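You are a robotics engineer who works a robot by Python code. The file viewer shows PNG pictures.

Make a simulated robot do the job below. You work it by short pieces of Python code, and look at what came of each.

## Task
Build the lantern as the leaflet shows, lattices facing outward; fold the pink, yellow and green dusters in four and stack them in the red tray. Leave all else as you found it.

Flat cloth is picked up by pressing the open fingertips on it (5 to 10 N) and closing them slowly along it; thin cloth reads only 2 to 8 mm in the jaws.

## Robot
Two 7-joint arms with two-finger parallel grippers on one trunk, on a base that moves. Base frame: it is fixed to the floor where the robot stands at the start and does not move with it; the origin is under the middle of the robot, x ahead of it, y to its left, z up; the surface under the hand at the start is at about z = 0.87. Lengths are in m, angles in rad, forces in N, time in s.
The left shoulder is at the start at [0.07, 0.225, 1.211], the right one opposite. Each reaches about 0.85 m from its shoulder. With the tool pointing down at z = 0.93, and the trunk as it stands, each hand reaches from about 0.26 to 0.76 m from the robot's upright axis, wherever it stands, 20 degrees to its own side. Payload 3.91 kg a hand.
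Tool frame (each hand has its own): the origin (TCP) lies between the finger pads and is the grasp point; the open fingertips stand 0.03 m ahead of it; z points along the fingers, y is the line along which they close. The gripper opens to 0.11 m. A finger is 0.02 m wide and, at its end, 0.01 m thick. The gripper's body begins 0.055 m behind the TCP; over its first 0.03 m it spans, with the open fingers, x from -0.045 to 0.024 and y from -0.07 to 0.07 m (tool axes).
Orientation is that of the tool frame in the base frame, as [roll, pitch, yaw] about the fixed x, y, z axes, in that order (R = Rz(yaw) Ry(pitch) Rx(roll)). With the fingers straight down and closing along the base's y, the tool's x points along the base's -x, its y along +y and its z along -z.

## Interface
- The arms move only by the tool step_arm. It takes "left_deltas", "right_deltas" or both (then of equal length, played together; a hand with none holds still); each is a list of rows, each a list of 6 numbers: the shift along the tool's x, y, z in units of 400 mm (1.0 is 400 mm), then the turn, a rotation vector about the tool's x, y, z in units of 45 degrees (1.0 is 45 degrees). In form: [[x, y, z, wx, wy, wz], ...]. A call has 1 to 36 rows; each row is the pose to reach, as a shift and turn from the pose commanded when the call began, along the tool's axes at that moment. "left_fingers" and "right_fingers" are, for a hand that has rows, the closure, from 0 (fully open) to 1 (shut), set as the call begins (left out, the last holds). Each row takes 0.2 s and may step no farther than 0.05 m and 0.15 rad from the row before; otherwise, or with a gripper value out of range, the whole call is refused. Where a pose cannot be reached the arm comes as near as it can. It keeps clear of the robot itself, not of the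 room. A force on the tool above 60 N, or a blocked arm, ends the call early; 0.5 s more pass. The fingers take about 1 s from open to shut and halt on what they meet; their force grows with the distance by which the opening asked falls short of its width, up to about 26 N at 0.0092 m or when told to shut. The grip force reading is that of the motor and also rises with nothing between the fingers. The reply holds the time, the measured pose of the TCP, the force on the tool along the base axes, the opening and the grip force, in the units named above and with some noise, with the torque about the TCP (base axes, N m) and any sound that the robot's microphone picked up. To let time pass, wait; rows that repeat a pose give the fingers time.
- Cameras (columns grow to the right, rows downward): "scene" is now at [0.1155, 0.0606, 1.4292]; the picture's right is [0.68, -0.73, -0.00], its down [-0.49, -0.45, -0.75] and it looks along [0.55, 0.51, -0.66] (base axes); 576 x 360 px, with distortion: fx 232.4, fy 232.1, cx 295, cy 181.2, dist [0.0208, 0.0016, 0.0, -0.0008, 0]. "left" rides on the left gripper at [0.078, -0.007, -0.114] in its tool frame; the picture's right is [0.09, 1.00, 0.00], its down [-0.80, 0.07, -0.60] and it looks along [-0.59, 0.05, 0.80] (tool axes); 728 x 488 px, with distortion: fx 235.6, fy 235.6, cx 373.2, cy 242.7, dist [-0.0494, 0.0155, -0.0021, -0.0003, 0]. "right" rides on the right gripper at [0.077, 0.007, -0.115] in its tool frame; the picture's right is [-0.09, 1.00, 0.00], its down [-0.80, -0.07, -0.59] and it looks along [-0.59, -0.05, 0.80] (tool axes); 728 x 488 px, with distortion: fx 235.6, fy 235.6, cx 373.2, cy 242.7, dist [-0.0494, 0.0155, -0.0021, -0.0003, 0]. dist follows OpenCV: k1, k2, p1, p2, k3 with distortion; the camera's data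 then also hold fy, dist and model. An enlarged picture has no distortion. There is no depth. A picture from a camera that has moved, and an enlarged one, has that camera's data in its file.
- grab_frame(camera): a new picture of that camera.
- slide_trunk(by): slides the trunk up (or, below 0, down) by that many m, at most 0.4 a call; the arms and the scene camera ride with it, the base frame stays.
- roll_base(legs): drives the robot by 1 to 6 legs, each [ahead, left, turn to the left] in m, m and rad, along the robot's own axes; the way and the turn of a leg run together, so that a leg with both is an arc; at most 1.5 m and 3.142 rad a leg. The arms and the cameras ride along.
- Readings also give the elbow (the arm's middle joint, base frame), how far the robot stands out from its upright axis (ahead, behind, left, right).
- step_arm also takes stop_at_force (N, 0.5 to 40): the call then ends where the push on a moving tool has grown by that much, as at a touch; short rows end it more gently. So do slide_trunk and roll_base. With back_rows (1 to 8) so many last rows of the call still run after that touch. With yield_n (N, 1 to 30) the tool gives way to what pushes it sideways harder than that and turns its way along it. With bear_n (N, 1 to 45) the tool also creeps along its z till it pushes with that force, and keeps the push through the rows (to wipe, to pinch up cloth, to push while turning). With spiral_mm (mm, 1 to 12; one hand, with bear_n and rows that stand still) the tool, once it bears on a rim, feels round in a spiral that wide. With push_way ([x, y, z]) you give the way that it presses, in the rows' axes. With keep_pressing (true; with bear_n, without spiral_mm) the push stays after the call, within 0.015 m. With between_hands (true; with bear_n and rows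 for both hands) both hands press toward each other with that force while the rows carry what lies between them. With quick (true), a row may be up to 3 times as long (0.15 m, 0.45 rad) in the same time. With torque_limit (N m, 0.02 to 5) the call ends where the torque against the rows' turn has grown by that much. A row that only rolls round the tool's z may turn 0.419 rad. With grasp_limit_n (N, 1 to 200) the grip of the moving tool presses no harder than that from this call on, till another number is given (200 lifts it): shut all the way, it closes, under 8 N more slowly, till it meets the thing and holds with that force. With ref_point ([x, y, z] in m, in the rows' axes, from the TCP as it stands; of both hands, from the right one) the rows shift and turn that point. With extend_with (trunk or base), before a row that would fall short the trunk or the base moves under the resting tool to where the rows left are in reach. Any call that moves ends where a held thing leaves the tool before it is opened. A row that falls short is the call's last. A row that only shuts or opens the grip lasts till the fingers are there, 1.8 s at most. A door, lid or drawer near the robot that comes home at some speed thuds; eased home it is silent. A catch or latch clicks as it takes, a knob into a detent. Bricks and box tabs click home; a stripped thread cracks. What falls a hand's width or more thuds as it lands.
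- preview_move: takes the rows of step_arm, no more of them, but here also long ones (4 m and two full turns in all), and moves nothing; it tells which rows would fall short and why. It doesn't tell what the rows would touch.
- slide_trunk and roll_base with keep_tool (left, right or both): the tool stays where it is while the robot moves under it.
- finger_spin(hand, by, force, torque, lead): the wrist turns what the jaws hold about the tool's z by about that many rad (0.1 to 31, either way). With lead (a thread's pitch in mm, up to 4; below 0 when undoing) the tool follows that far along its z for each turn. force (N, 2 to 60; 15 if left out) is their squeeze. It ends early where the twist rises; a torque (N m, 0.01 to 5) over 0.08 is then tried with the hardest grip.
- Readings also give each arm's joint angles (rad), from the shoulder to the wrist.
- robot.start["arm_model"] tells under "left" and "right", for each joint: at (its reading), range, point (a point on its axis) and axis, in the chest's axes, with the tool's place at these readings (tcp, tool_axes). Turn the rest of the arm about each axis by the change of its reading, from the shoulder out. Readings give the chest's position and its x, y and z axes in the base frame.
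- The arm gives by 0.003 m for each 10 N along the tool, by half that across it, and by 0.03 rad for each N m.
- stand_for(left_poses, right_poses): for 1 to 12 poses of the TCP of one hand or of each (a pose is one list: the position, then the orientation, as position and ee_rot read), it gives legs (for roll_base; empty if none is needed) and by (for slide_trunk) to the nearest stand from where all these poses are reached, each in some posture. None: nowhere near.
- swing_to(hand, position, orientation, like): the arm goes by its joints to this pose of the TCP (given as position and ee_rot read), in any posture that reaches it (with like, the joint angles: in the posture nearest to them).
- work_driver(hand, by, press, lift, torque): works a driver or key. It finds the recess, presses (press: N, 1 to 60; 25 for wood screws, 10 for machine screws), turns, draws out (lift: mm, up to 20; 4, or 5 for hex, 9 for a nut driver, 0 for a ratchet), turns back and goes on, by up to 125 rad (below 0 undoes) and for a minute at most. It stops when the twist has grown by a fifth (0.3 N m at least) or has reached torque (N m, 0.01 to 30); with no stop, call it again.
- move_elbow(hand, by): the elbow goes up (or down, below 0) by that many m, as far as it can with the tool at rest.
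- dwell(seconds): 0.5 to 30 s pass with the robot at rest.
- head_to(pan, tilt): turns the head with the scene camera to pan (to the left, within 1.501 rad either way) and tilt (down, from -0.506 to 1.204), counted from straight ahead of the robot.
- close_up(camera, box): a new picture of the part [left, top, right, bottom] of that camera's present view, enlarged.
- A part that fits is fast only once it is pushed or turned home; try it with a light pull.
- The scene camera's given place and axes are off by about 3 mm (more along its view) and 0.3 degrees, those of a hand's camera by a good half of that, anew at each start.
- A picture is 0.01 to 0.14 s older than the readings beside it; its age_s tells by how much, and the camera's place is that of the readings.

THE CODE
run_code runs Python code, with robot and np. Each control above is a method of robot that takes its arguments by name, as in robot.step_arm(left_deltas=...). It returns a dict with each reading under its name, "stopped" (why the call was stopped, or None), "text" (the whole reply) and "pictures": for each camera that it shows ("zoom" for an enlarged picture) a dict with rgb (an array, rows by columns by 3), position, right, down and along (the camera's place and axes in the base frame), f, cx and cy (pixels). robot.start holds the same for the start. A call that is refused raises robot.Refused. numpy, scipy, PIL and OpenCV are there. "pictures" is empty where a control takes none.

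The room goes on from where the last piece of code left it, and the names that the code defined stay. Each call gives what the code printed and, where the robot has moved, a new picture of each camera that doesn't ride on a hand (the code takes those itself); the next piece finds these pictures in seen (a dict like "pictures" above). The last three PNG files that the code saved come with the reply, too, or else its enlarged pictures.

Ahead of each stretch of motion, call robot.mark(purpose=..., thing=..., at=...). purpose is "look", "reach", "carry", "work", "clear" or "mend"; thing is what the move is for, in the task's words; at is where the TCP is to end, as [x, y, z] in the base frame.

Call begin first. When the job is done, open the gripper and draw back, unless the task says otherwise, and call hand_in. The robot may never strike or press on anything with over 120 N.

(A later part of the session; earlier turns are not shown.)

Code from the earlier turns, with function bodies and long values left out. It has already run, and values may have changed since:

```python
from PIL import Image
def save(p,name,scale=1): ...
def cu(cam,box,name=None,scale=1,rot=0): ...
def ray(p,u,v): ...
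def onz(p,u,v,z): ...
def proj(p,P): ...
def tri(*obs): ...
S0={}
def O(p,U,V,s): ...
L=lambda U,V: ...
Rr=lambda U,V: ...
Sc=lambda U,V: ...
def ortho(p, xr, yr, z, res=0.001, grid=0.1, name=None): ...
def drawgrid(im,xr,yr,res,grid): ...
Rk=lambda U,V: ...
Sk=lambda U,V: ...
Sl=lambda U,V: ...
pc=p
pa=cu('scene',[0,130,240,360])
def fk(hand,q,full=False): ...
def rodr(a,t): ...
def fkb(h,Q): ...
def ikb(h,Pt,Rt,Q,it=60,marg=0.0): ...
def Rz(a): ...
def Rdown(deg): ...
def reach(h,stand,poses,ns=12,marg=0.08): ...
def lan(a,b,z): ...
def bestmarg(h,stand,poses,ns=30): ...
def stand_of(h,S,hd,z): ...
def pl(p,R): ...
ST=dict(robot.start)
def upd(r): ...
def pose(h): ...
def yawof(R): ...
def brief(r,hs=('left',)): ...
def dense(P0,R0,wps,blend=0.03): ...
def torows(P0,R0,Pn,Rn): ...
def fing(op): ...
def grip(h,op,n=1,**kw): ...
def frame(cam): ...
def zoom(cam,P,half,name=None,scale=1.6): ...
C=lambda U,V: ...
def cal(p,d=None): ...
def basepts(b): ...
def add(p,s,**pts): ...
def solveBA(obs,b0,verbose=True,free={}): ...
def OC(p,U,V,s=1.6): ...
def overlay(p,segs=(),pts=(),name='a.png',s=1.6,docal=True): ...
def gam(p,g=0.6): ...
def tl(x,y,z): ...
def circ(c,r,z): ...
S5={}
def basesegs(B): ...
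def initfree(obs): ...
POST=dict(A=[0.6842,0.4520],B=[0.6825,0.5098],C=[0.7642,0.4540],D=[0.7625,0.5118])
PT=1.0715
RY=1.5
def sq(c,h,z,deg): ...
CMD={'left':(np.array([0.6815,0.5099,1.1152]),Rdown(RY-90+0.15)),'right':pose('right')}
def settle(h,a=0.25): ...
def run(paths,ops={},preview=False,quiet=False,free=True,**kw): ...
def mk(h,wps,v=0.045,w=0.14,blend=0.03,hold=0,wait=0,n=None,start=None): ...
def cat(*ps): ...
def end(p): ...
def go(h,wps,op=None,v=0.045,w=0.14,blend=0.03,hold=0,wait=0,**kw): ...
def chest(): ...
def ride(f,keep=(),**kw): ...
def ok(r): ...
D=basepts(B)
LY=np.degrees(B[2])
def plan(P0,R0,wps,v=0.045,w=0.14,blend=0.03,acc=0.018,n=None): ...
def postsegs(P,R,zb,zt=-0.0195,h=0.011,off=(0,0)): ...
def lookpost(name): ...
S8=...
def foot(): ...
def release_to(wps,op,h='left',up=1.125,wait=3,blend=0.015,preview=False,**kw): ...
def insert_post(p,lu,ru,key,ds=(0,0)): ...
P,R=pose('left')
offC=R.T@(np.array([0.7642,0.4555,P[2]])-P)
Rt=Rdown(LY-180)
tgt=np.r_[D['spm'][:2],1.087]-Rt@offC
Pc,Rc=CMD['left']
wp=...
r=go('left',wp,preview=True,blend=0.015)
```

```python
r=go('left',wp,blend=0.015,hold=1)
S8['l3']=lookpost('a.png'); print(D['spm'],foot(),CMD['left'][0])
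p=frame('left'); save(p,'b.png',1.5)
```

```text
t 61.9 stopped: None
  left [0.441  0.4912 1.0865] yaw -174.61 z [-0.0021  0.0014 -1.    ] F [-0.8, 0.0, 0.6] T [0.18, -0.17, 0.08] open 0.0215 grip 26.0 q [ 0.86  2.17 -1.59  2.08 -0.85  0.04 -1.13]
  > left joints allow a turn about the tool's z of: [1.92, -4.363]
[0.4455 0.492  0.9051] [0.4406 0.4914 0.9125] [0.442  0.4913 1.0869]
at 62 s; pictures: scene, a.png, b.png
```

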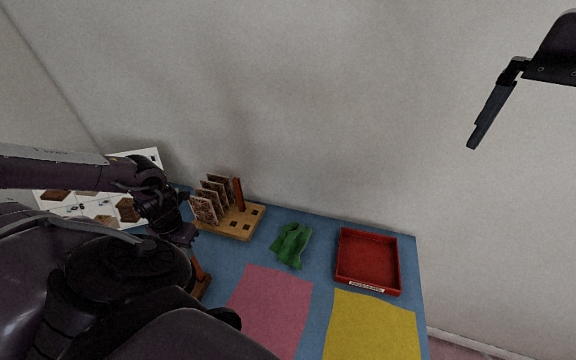

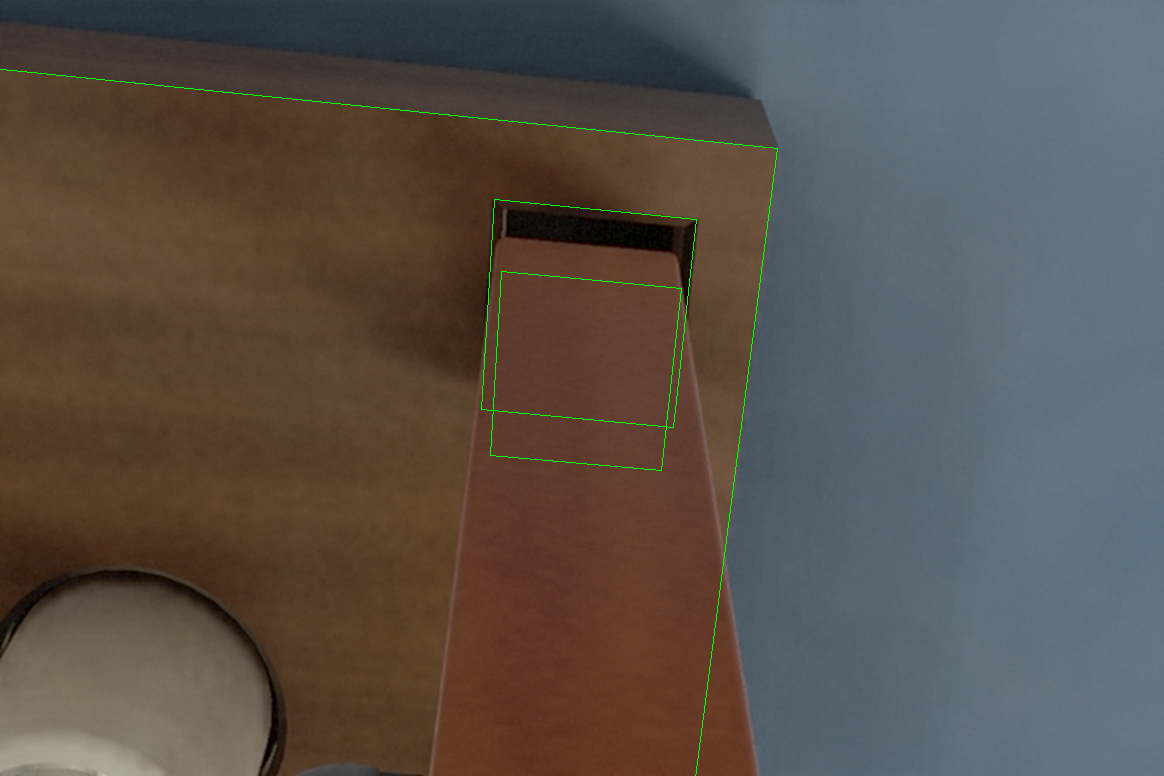

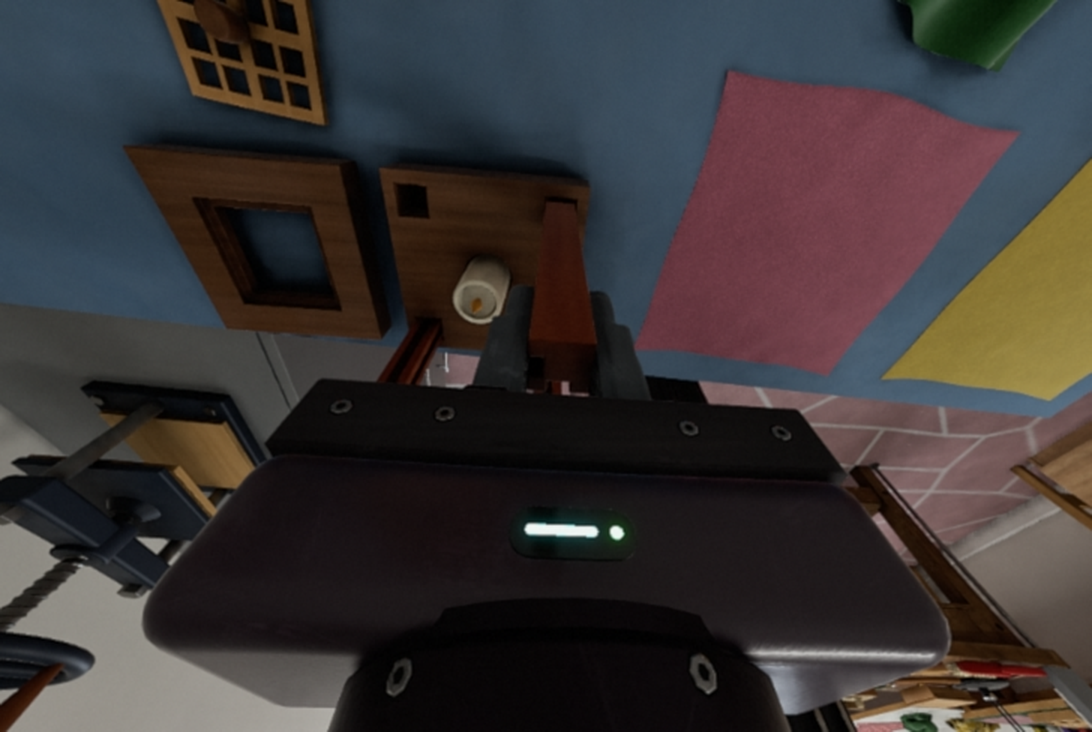

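```python
S8['frame']=zoom('left',[[0.28,0.64,0.905],[0.45,0.65,0.905],[0.43,0.82,0.905],[0.27,0.80,0.905]],60,'b.png')
S8['lid']=zoom('left',[[0.475,0.67,0.88],[0.55,0.77,0.88],[0.475,0.77,0.88]],60,'c.png')
p=insert_post(S8['l3'],(497,237),(678,253),'spm')
```

```text
width 0.02197536855829818 correction [ 0.0011 -0.0006  0.    ]
t 64.4 stopped: stopped in row 9 (left hand): the force on the tool changed by as much as was asked; the commanded pose now lies on the row's line, as far along as the tool got
  left [0.4425 0.4912 1.0535] yaw -174.61 z [-0.0021  0.0014 -1.    ] F [-0.2, -0.3, 2.8] T [0.18, 0.31, -0.1] open 0.0217 grip 26.3 q [ 0.86  2.08 -1.67  2.02 -0.77  0.   -1.14]
  > left joints allow a turn about the tool's z of: [1.92, -4.363]
  > stopped in row 9 (left hand): the force on the tool changed by as much as was asked; the commanded pose now lies on the row's line, as far along as the tool got
foot z 0.8795005686788508
at 64 s; pictures: scene, b.png, c.png, a.png
```

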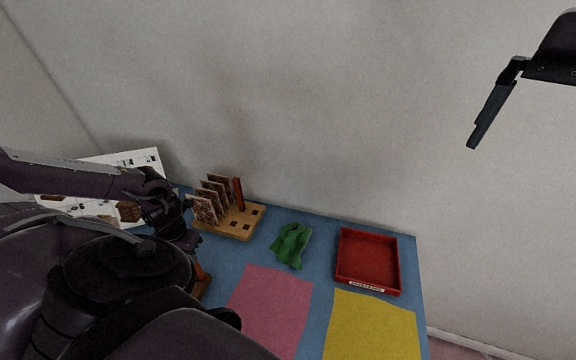

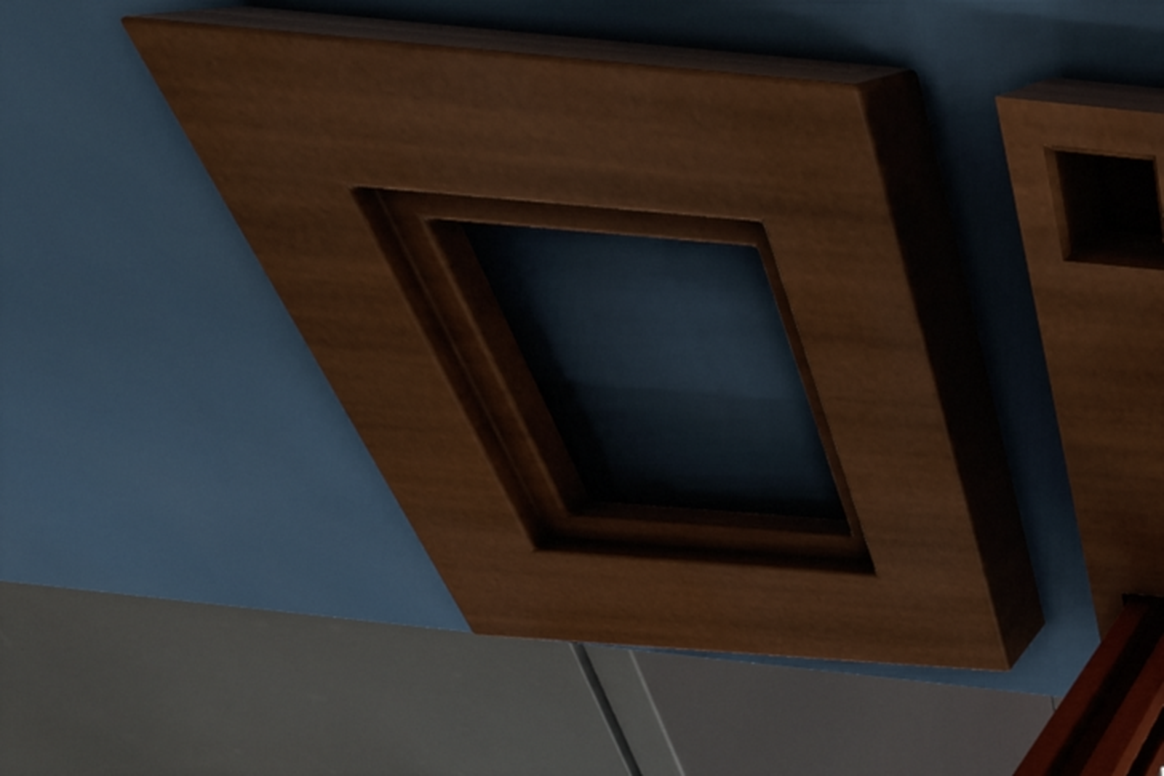

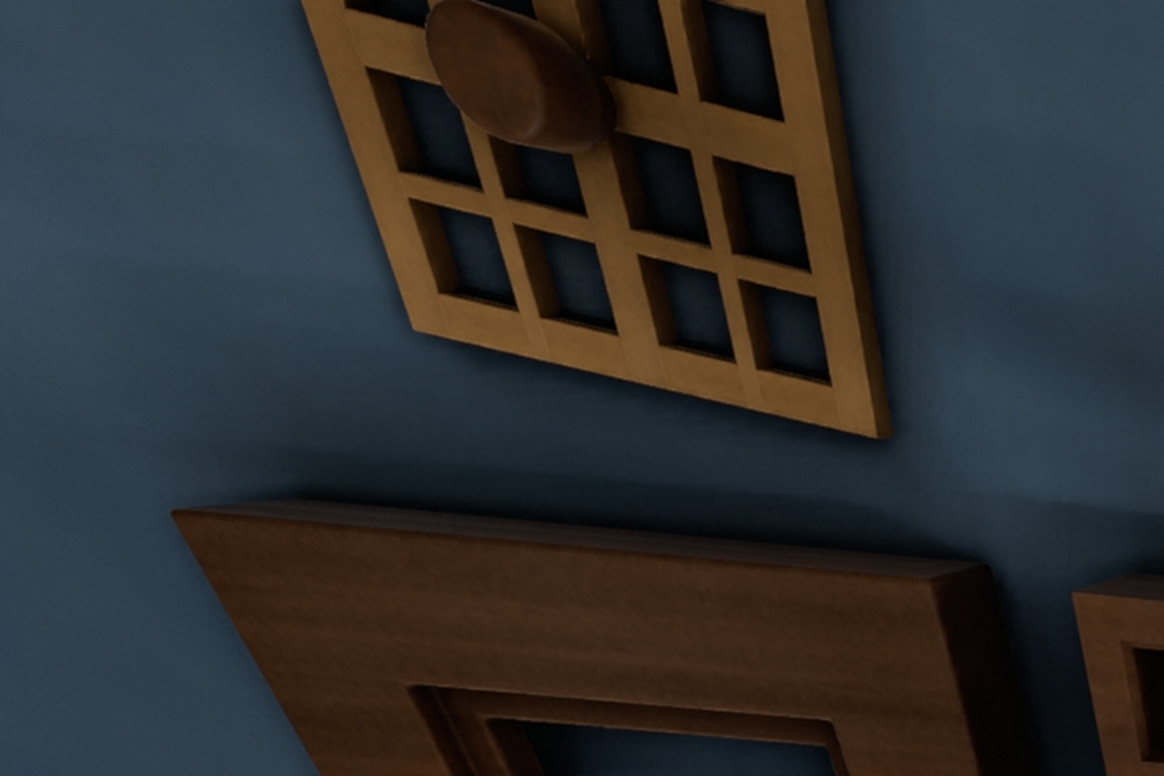

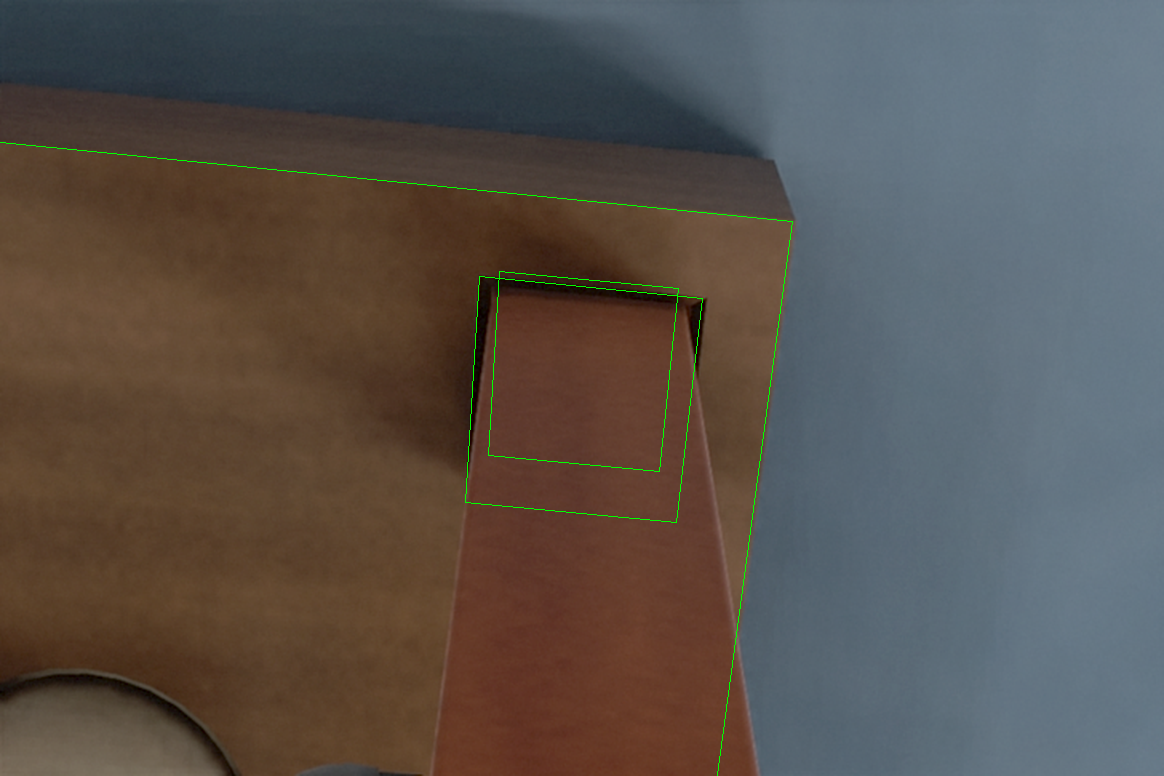

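```python
POST['D']=[0.7625,0.5125]
robot.mark(purpose='reach',thing='post',at=POST['D']+[1.052])
Pc,Rc=CMD['left']
wp=[(Pc+0.045*Rc[:,0]+[0,0,0.02],Rc,0.03),(POST['D']+[1.125],Rdown(RY-90)),(POST['D']+[1.052],Rdown(RY-90),0.025)]
r=go('left',wp,wait=3,blend=0.015,preview=True)
if ok(r):
    r=go('left',wp,wait=3,blend=0.015,op=0.04)
    P,R=pose('left')
    p=zoom('left',[P,P+[0,0,-0.05]],80); overlay(gam(p),[sq(POST['D'],0.011,PT,RY)],[],'a.png')
    p=frame('left'); save(p,'b.png',1.5)
```

```text
20 rows: every row is in reach
t 69.7 stopped: None
  left [0.7641 0.5134 1.0513] yaw -88.50 z [-0.0005 -0.002  -1.    ] F [0.0, 1.9, 2.2] T [-0.14, -0.03, 0.14] open 0.0397 grip 0.0 q [ 1.34  0.86 -2.33  0.26 -1.03  0.82  0.15]
  > left joints allow a turn about the tool's z of: [3.316, -2.793]
at 70 s; pictures: scene, a.png, b.png
```

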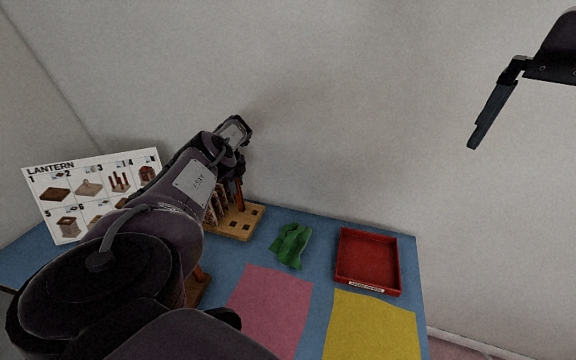

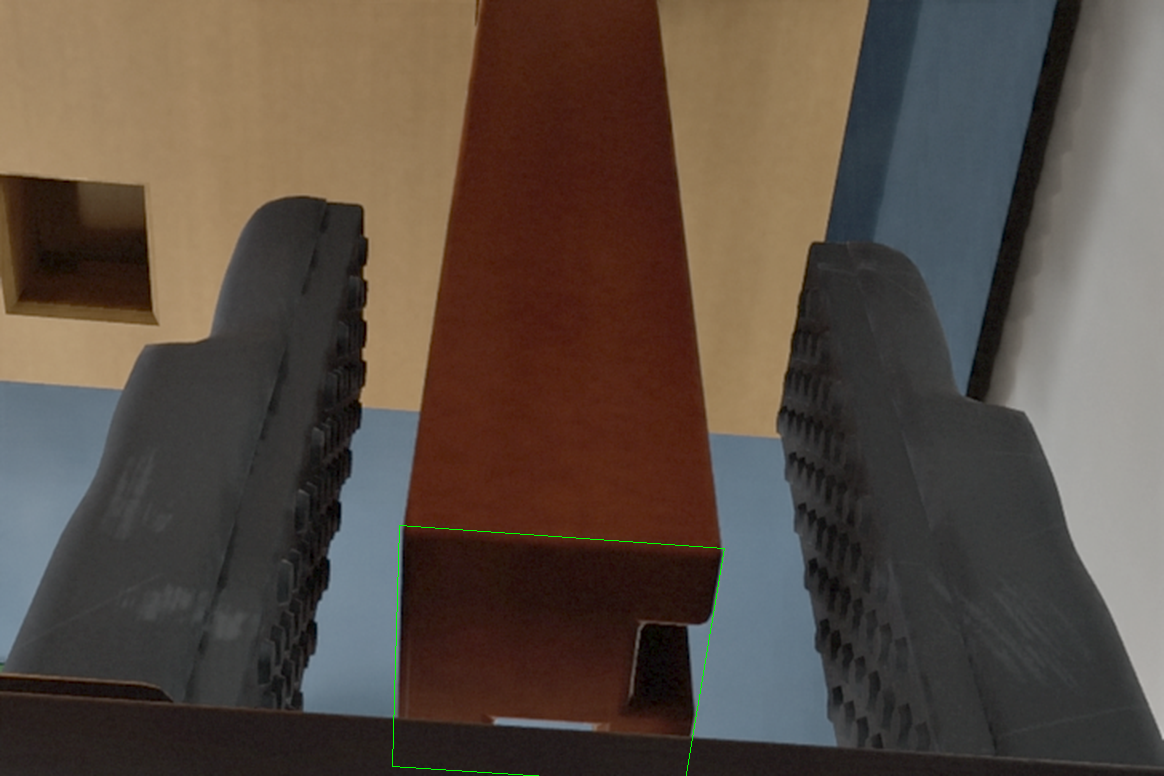

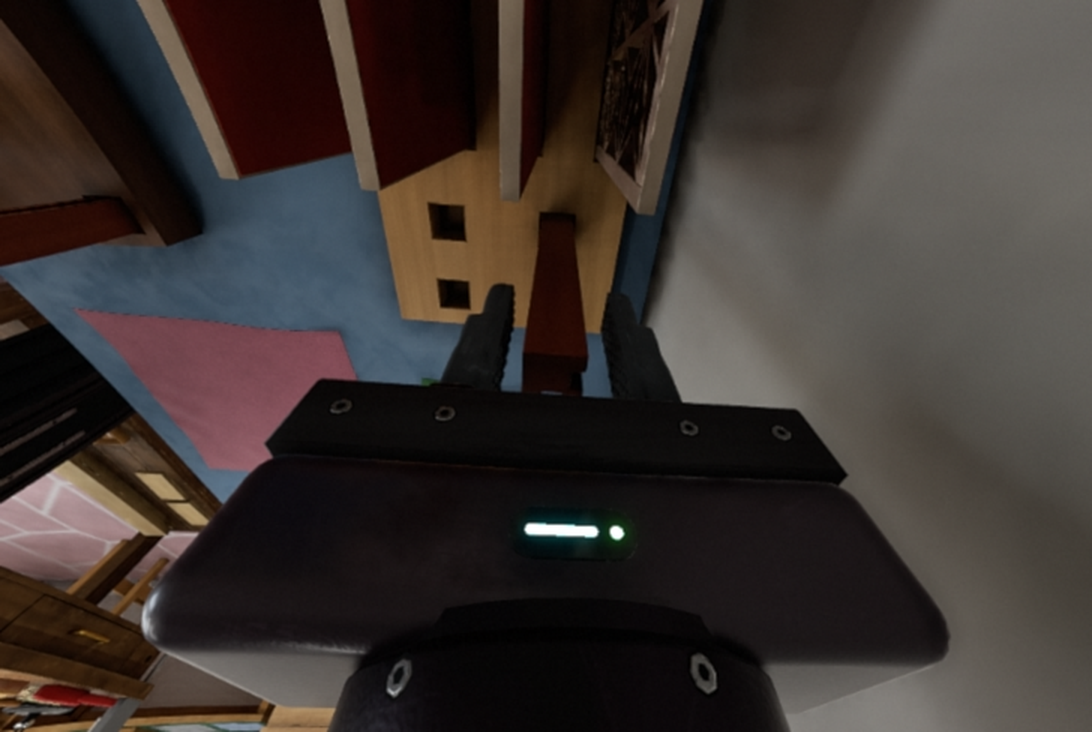

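```python
S8['pan']=cu('left',[110,0,480,160],'b.png',1.6); S8['pan']['cam']='left'
r=grip('left',0.010)
Rt=Rdown(LY-180); tgt=np.r_[D['spp'][:2],1.087]
robot.mark(purpose='carry',thing='post',at=list(np.r_[tgt[:2],1.054]))
Pc,Rc=CMD['left']
wp=[(Pc+[0,0,0.053],Rc,0.02),([0.61,0.507,1.11],Rdown(-125)),(tgt+[0.02,-0.01,0.02],Rt),(tgt,Rt,0.02)]
r=go('left',wp,preview=True,blend=0.015)
if ok(r):
    r=go('left',wp,blend=0.015,hold=1)
    S8['l4']=lookpost('a.png'); print(D['spp'],foot(),CMD['left'][0])
```

```text
t 70.7 stopped: None
  left [0.7642 0.5136 1.0511] yaw -88.50 z [-0.0035 -0.0021 -1.    ] F [0.2, 2.8, 2.0] T [-0.18, 0.12, 0.18] open 0.0217 grip 25.8 q [ 1.34  0.86 -2.35  0.26 -1.01  0.84  0.16]
  > left joints allow a turn about the tool's z of: [3.316, -2.793]
17 rows: every row is in reach
t 74.6 stopped: None
  left [0.4339 0.6076 1.0867] yaw -174.79 z [-0.0001  0.0016 -1.    ] F [0.1, -1.1, 0.1] T [0.4, 0.1, 0.13] open 0.0217 grip 25.7 q [ 1.22  2.21 -1.79  1.71 -1.04  0.13 -1.54]
  > left joints allow a turn about the tool's z of: [1.571, -4.712]
[0.435  0.6082 0.9051] [0.4339 0.6079 0.9127] [0.4347 0.608  1.0869]
at 75 s; pictures: scene, b.png, a.png
```

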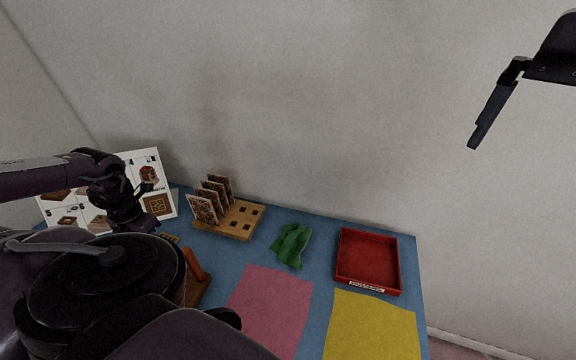

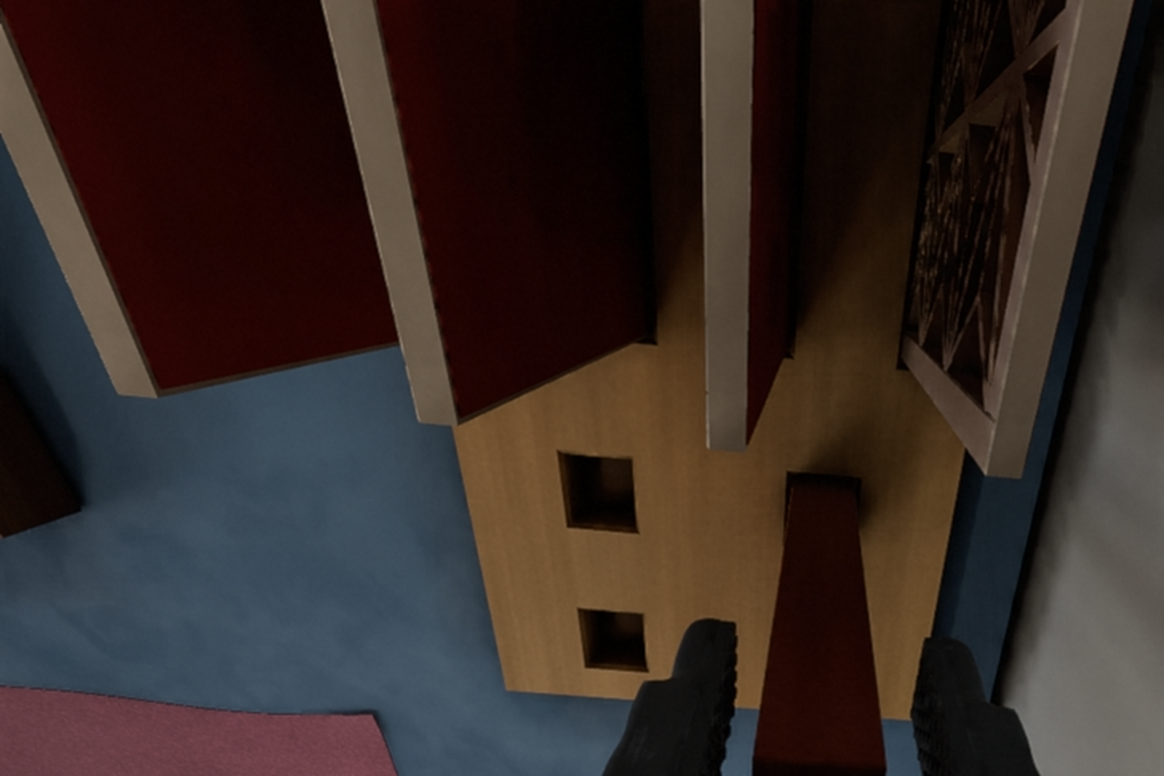

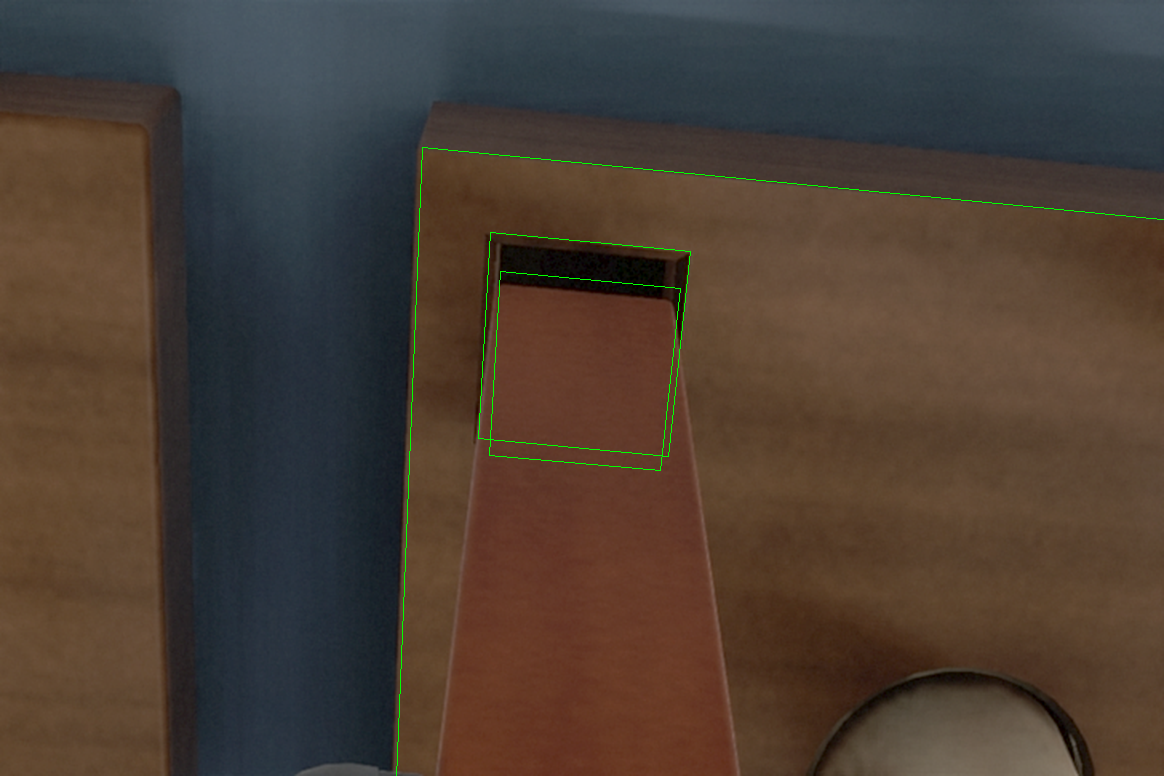

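```python
p=insert_post(S8['l4'],(492,283),(673,299),'spp',ds=(0,0.0004))
for z in [1.044,1.046]:
  for n,(a,b,c,d) in dict(p1=[(117,394),(158,398),(0,133),(0,20)],p2=[(417,422),(455,426),(321,0),(374,0)],p3=[(707,448),(745,451),(701,0),(752,0)],p4=[(987,475),(1022,477),(1084,0),(1133,0)]).items():
    q=[onz(*OC(S8['pan'],*u),z) for u in (a,b,c,d)]
    print(z,n,q[0][:2],q[1][:2],'thick %.4f'%np.linalg.norm(q[0]-q[1]),'yaw %.2f %.2f'%tuple(np.degrees(np.arctan2(-(q[i+2]-q[i])[0],(q[i+2]-q[i])[1])) for i in (0,1)))
print(tri(OC(S8['pan'],117,394),OC(S5['sposts'],401,320,2),OC(S0['r_rack'],846,353)))
print(tri(OC(S8['pan'],987,475),OC(S0['s_rack'],552,207,2),OC(S0['r_rack'],630,623)))
```

```text
width 0.022234509715224025 correction [0.0026 0.     0.    ]
t 77.0 stopped: stopped in row 9 (left hand): the force on the tool changed by as much as was asked; the commanded pose now lies on the row's line, as far along as the tool got
  left [0.4374 0.6084 1.0529] yaw -174.67 z [-0.0038 -0.002  -1.    ] F [-0.7, -1.0, 4.8] T [0.29, 0.11, 0.1] open 0.0217 grip 25.5 q [ 1.23  2.13 -1.9   1.65 -0.94  0.13 -1.53]
  > left joints allow a turn about the tool's z of: [1.745, -4.712]
  > stopped in row 9 (left hand): the force on the tool changed by as much as was asked; the commanded pose now lies on the row's line, as far along as the tool got
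foot z 0.8789016126757867
1.044 p1 [0.6516 0.5596] [0.6575 0.5597] thick 0.0059 yaw 1.51 1.43
1.044 p2 [0.6956 0.5608] [0.7013 0.5609] thick 0.0057 yaw 1.26 0.68
1.044 p3 [0.74   0.5621] [0.7459 0.5624] thick 0.0059 yaw 1.53 1.55
1.044 p4 [0.7846 0.5632] [0.7902 0.5635] thick 0.0057 yaw 1.65 1.61
1.046 p1 [0.6534 0.5601] [0.6592 0.5602] thick 0.0058 yaw 1.51 1.43
1.046 p2 [0.6966 0.5612] [0.7022 0.5613] thick 0.0056 yaw 1.26 0.68
1.046 p3 [0.7402 0.5626] [0.7461 0.5628] thick 0.0058 yaw 1.53 1.55
1.046 p4 [0.7841 0.5636] [0.7897 0.564 ] thick 0.0056 yaw 1.65 1.61
(array([0.6521, 0.5598, 1.0449]), [0.0002236071290677231, 0.0006433083045413289, 0.0007554026955210296])
(array([0.7841, 0.5636, 1.0442]), [0.0005801013788394097, 0.0004451811320313651, 0.00035944434823562653])
at 77 s; pictures: scene, a.png
```

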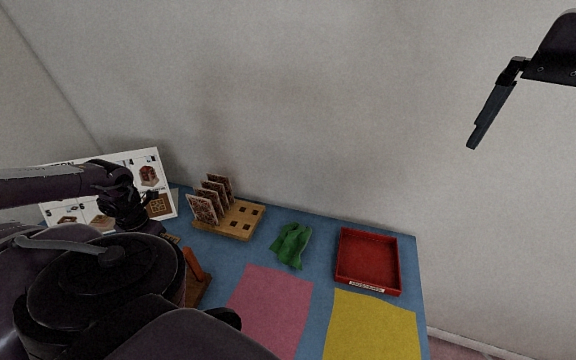

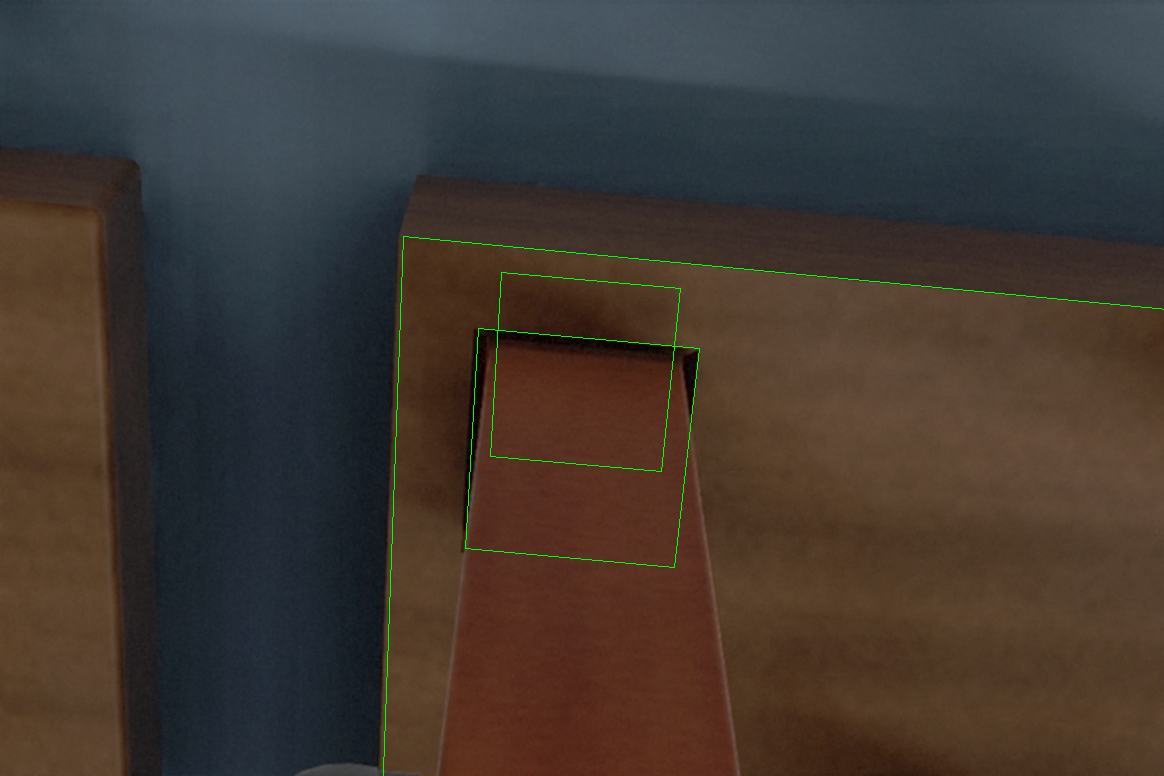

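```python
PAN={1:[0.6536,0.6118],2:[0.6974,0.6130],3:[0.7416,0.6144],4:[0.7858,0.6155]}; PZ=1.0445; PW=0.052
def rect(c,hx,hy,z,deg): 
    return [np.r_[np.array(c[:2])+Rz(np.radians(deg))[:2,:2]@np.array([a*hx,b*hy]),z] for a,b in [(-1,-1),(-1,1),(1,1),(1,-1),(-1,-1)]]
robot.mark(purpose='reach',thing='lattice',at=PAN[1]+[PZ-0.02])
Pc,Rc=CMD['left']
wp=[(Pc+0.045*Rc[:,0]+[0,0,0.025],Rc,0.03),(PAN[1]+[1.095],Rdown(RY-90))]
r=go('left',wp,wait=3,blend=0.015,preview=True)
if ok(r):
    r=go('left',wp,wait=3,blend=0.015,op=0.04)
    S9={}
    S9['p']=zoom('left',rect(PAN[1],0.05,PW,PZ,RY),80); overlay(gam(S9['p']),[rect(PAN[k],0.003,PW,PZ,RY) for k in PAN],[],'a.png')
    p=frame('left'); save(p,'b.png',1.5)
```

```text
18 rows: every row is in reach
t 82.0 stopped: None
  left [0.6533 0.612  1.0957] yaw -88.79 z [-0.0015 -0.002  -1.    ] F [-1.1, 0.8, -0.4] T [0.19, -0.16, 0.18] open 0.0397 grip 0.1 q [ 1.34  1.46 -1.68  0.79 -1.31  0.22 -0.21]
  > left joints allow a turn about the tool's z of: [2.793, -3.142]
at 82 s; pictures: scene, a.png, b.png
```

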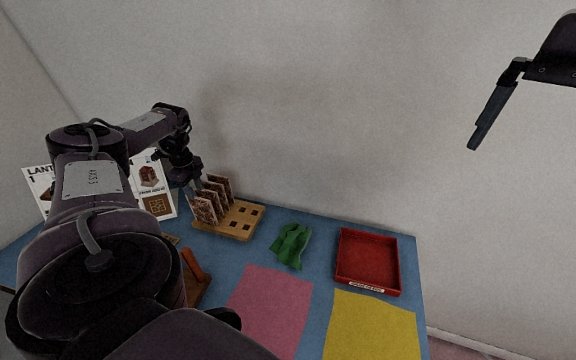

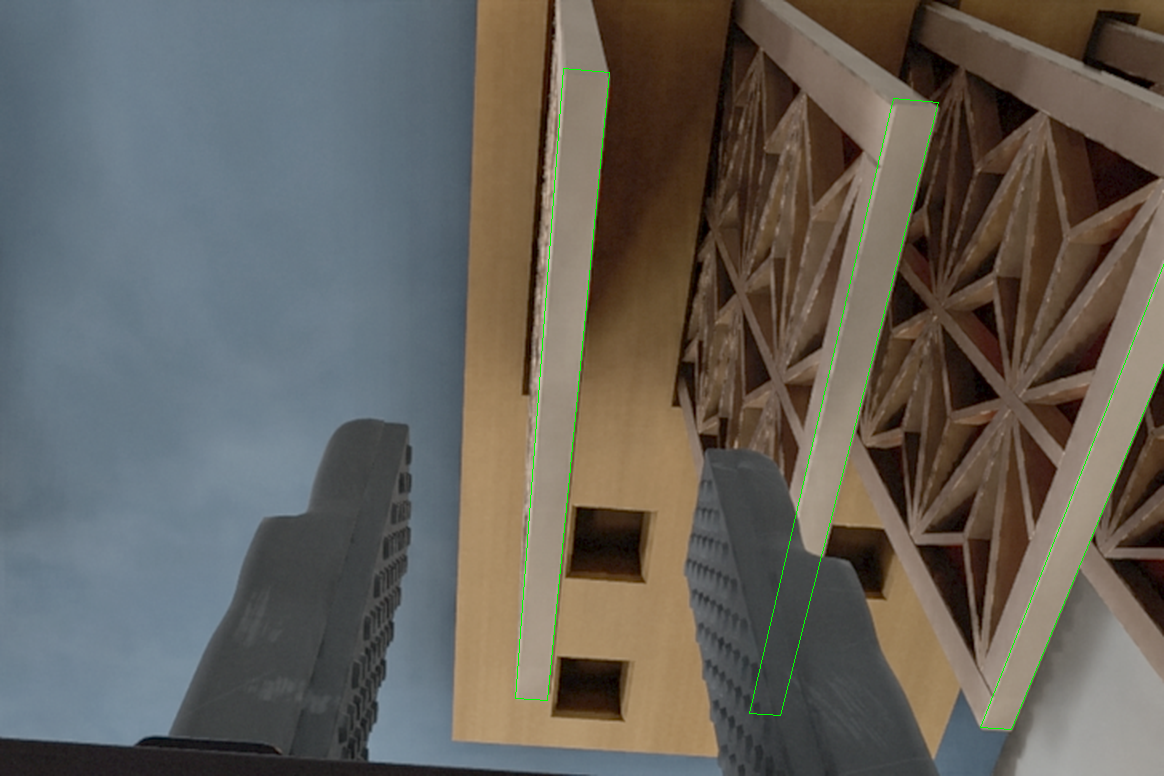

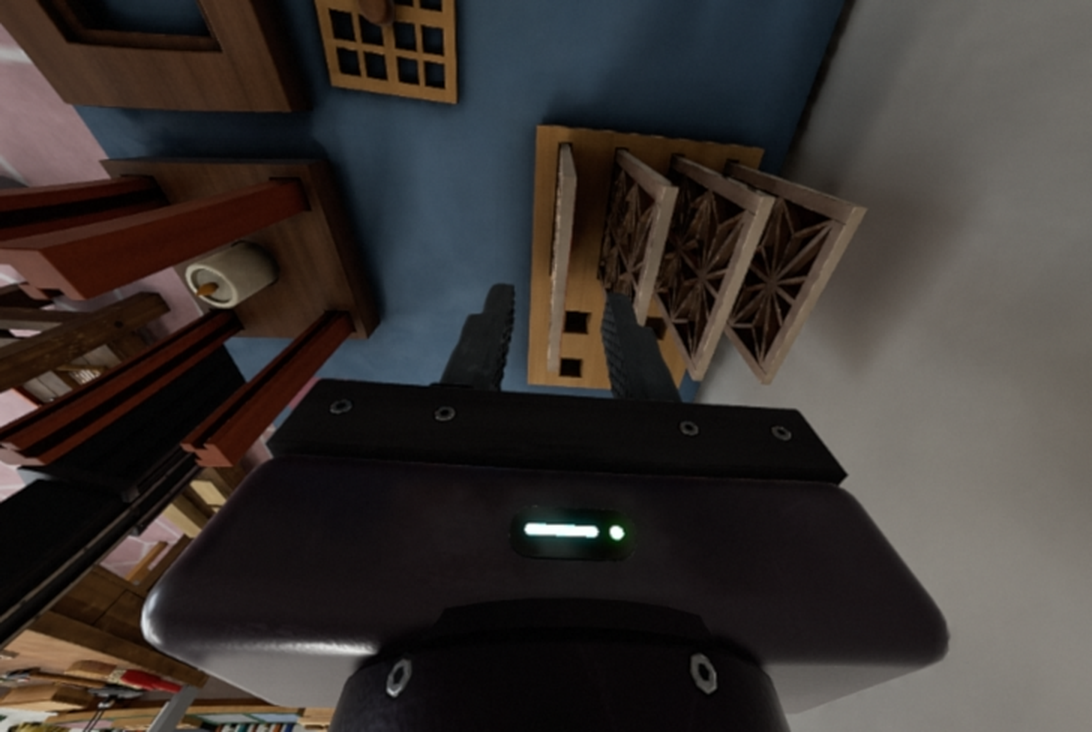

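```python
S9['posts']=cu('left',[0,100,260,330],'b.png',1.6); S9['posts']['cam']='left'
r=go('left',[(PAN[1]+[PZ-0.02],Rdown(RY-90))],op=0.02,v=0.025)
r=grip('left',0.0,grasp_limit_n=16)
def side(k):
    a,b={'N':('smm','smp'),'R':('smm','spm'),'F':('spm','spp'),'L':('smp','spp')}[k]; return (D[a]+D[b])[:2]/2
PH=0.148
Pc,Rc=CMD['left']
Rt=Rdown(LY-90); c=side('N')
wp=[(Pc+[0,0,0.05],Rc,0.025),([0.57,0.585,1.235],Rc),(np.r_[c,1.235],Rt),(np.r_[c,1.06],Rt)]
r=go('left',wp,preview=True,blend=0.02)
```

```text
t 83.5 stopped: None
  left [0.6531 0.6117 1.0241] yaw -88.50 z [ 0.0036 -0.0019 -1.    ] F [-1.7, 1.6, -0.1] T [-0.16, -0.31, 0.22] open 0.0197 grip 0.0 q [ 1.11  1.35 -1.72  0.7  -1.08  0.38 -0.11]
  > left joints allow a turn about the tool's z of: [3.142, -3.491]
t 84.4 stopped: None
  left [0.6531 0.6121 1.0247] yaw -88.50 z [ 0.0005 -0.004  -1.    ] F [-0.4, 0.8, 0.2] T [0.21, 0.12, 0.17] open 0.0061 grip 18.1 q [ 1.11  1.35 -1.72  0.68 -1.09  0.39 -0.12]
  > left joints allow a turn about the tool's z of: [3.142, -3.491]
18 rows: left hand would fall short: row 12, 13, 14, 15, 16, 17, 18 (row 12: joint 2, 5 at its end (1 is at the shoulder); short by 0.018 m and 0.0 rad; another posture of the arm reaches the last pose; with extend_with the robot looks for a place from which the rows are in reach)
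at 84 s; pictures: scene, b.png
```

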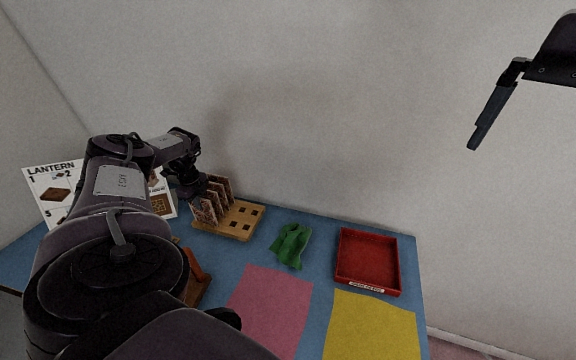

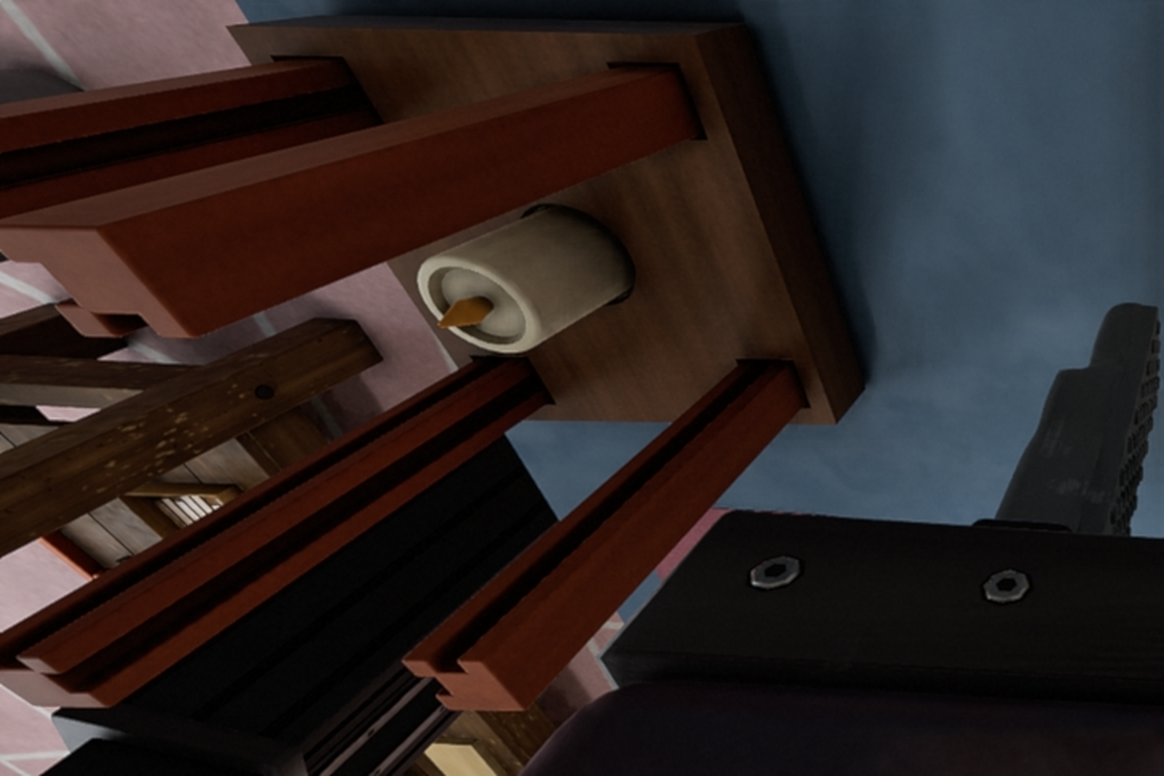

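```python
def curstand(): return tuple(ST['robot x, y, heading'])+(ST['chest position'][2],)
def sols(h,st,p,R,mg=0.03,ns=150):
    e,Q,PP=reach(h,st,[(p,R)],ns=ns,marg=mg); k=e[0]<7e-4
    return Q[0][k],PP[0][k]
def famarg(h,st,p,R):
    for mg in [0.3,0.25,0.2,0.15,0.1,0.05,0.01]:
        e,Q,PP=reach(h,st,[(p,R)],ns=40,marg=mg); k=(e[0]<7e-4)&(Q[0][:,2]<0.6)&(Q[0][:,4]<0.3)
        if k.any(): return mg,Q[0][k][0]
    return -1,None
T={'Nh':(np.r_[side('N'),1.232],Rdown(LY-90)),'Rh':(np.r_[side('R'),1.232],Rdown(LY)),'Fh':(np.r_[side('F'),1.232],Rdown(LY-270)),'Lh':(np.r_[side('L'),1.232],Rdown(LY-180)),
   'p2':(PAN[2]+[1.0245],Rdown(RY-90)),'p3':(PAN[3]+[1.0245],Rdown(RY-90)),'p4':(PAN[4]+[1.0245],Rdown(RY-90))}
print(curstand())
for k in ['Nh','Rh']:
    print(k,famarg('left',curstand(),*T[k]))
print(' '*30,list(T))
for st in [curstand(),(0.09,0.04,-0.25,1.443),(0.10,0.03,-0.15,1.443),(0.12,0.04,0,1.443),(0.13,0.10,-0.3,1.443),(0.16,0.12,-0.1,1.443),(0.18,0.12,0,1.443)]:
    S=np.array(st[:2])+Rz(st[2])[:2,:2]@[0.066,0.225]
    print(np.round(st,2),np.round(S,3),[famarg('left',st,*T[k])[0] for k in T])
```

```text
(0.0756, 0.0709, -0.416, 1.443)
Nh (-1, None)
Rh (0.01, array([ 1.1261,  2.5533, -1.2893,  2.3089, -1.3378,  0.2847,  1.9181]))
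                               ['Nh', 'Rh', 'Fh', 'Lh', 'p2', 'p3', 'p4']
[ 0.08  0.07 -0.42  1.44] [0.227 0.25 ] [-1, 0.01, 0.1, 0.05, 0.2, -1, -1]
[ 0.09  0.04 -0.25  1.44] [0.21  0.242] [0.01, 0.15, 0.15, 0.2, 0.3, -1, -1]
[ 0.1   0.03 -0.15  1.44] [0.199 0.243] [0.1, 0.25, 0.2, 0.25, -1, -1, -1]
[0.12 0.04 0.   1.44] [0.186 0.265] [0.2, 0.2, 0.25, 0.3, 0.2, -1, -1]
[ 0.13  0.1  -0.3   1.44] [0.26  0.295] [-1, -1, 0.15, 0.01, 0.3, 0.3, 0.25]
[ 0.16  0.12 -0.1   1.44] [0.248 0.337] [-1, -1, 0.2, 0.15, 0.3, 0.3, 0.3]
[0.18 0.12 0.   1.44] [0.246 0.345] [-1, -1, 0.15, 0.2, 0.3, 0.3, 0.3]
at 84 s; pictures: none, as the robot has not moved
```

```python
robot.mark(purpose='look',thing='table leg',at=list(pose('left')[0]))
r=upd(robot.head_to(pan=0.0,tilt=1.2))
p=frame('scene'); save(gam(p),'a.png',2); S9['down']=p
print(p['position'])
```

```text
[0.1741 0.029  1.6278]
at 86 s; pictures: scene, a.png
```

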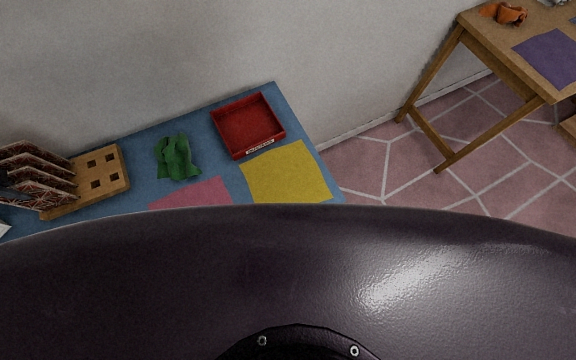

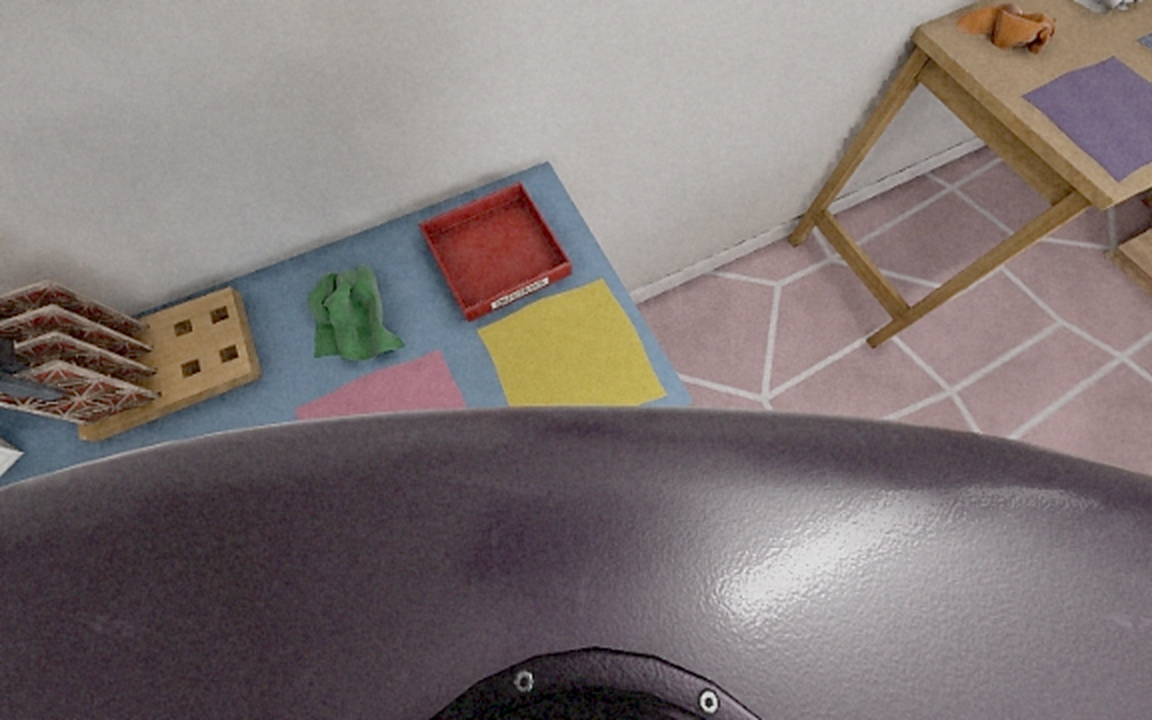

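```python
pa['cam']='scene'
I=Image.fromarray(gam(pa,0.45)['rgb']).crop((150,0,350,200)).resize((1000,1000),Image.LANCZOS); I.save('a.png')
for U,V in [(552,289),(596,262),(562,313),(612,280)]:
    print([np.round(onz(*OC(pa,U,V,2),z),3) for z in (0.1,0.15,0.2,0.25)])
o,w=ray(cal(pc|{'cam':'right'}),(235+.5)/1.5,(255+.5)/1.5); f=onz(cal(pc|{'cam':'right'}),316/1.5,228/1.5,0); print('other leg foot',f,'stretcher',o+w*(f[1]-o[1])/w[1])
```

```text
[array([0.335, 1.376, 0.1  ]), array([0.327, 1.326, 0.15 ]), array([0.319, 1.277, 0.2  ]), array([0.311, 1.227, 0.25 ])]
[array([0.445, 1.376, 0.1  ]), array([0.432, 1.326, 0.15 ]), array([0.42 , 1.276, 0.2  ]), array([0.408, 1.227, 0.25 ])]
[array([0.318, 1.297, 0.1  ]), array([0.31, 1.25, 0.15]), array([0.303, 1.203, 0.2  ]), array([0.295, 1.157, 0.25 ])]
[array([0.442, 1.299, 0.1  ]), array([0.43 , 1.252, 0.15 ]), array([0.417, 1.206, 0.2  ]), array([0.405, 1.159, 0.25 ])]
other leg foot [ 0.3866 -1.2249  0.    ] stretcher [ 0.4152 -1.2249  0.2289]
at 86 s; pictures: a.png
```

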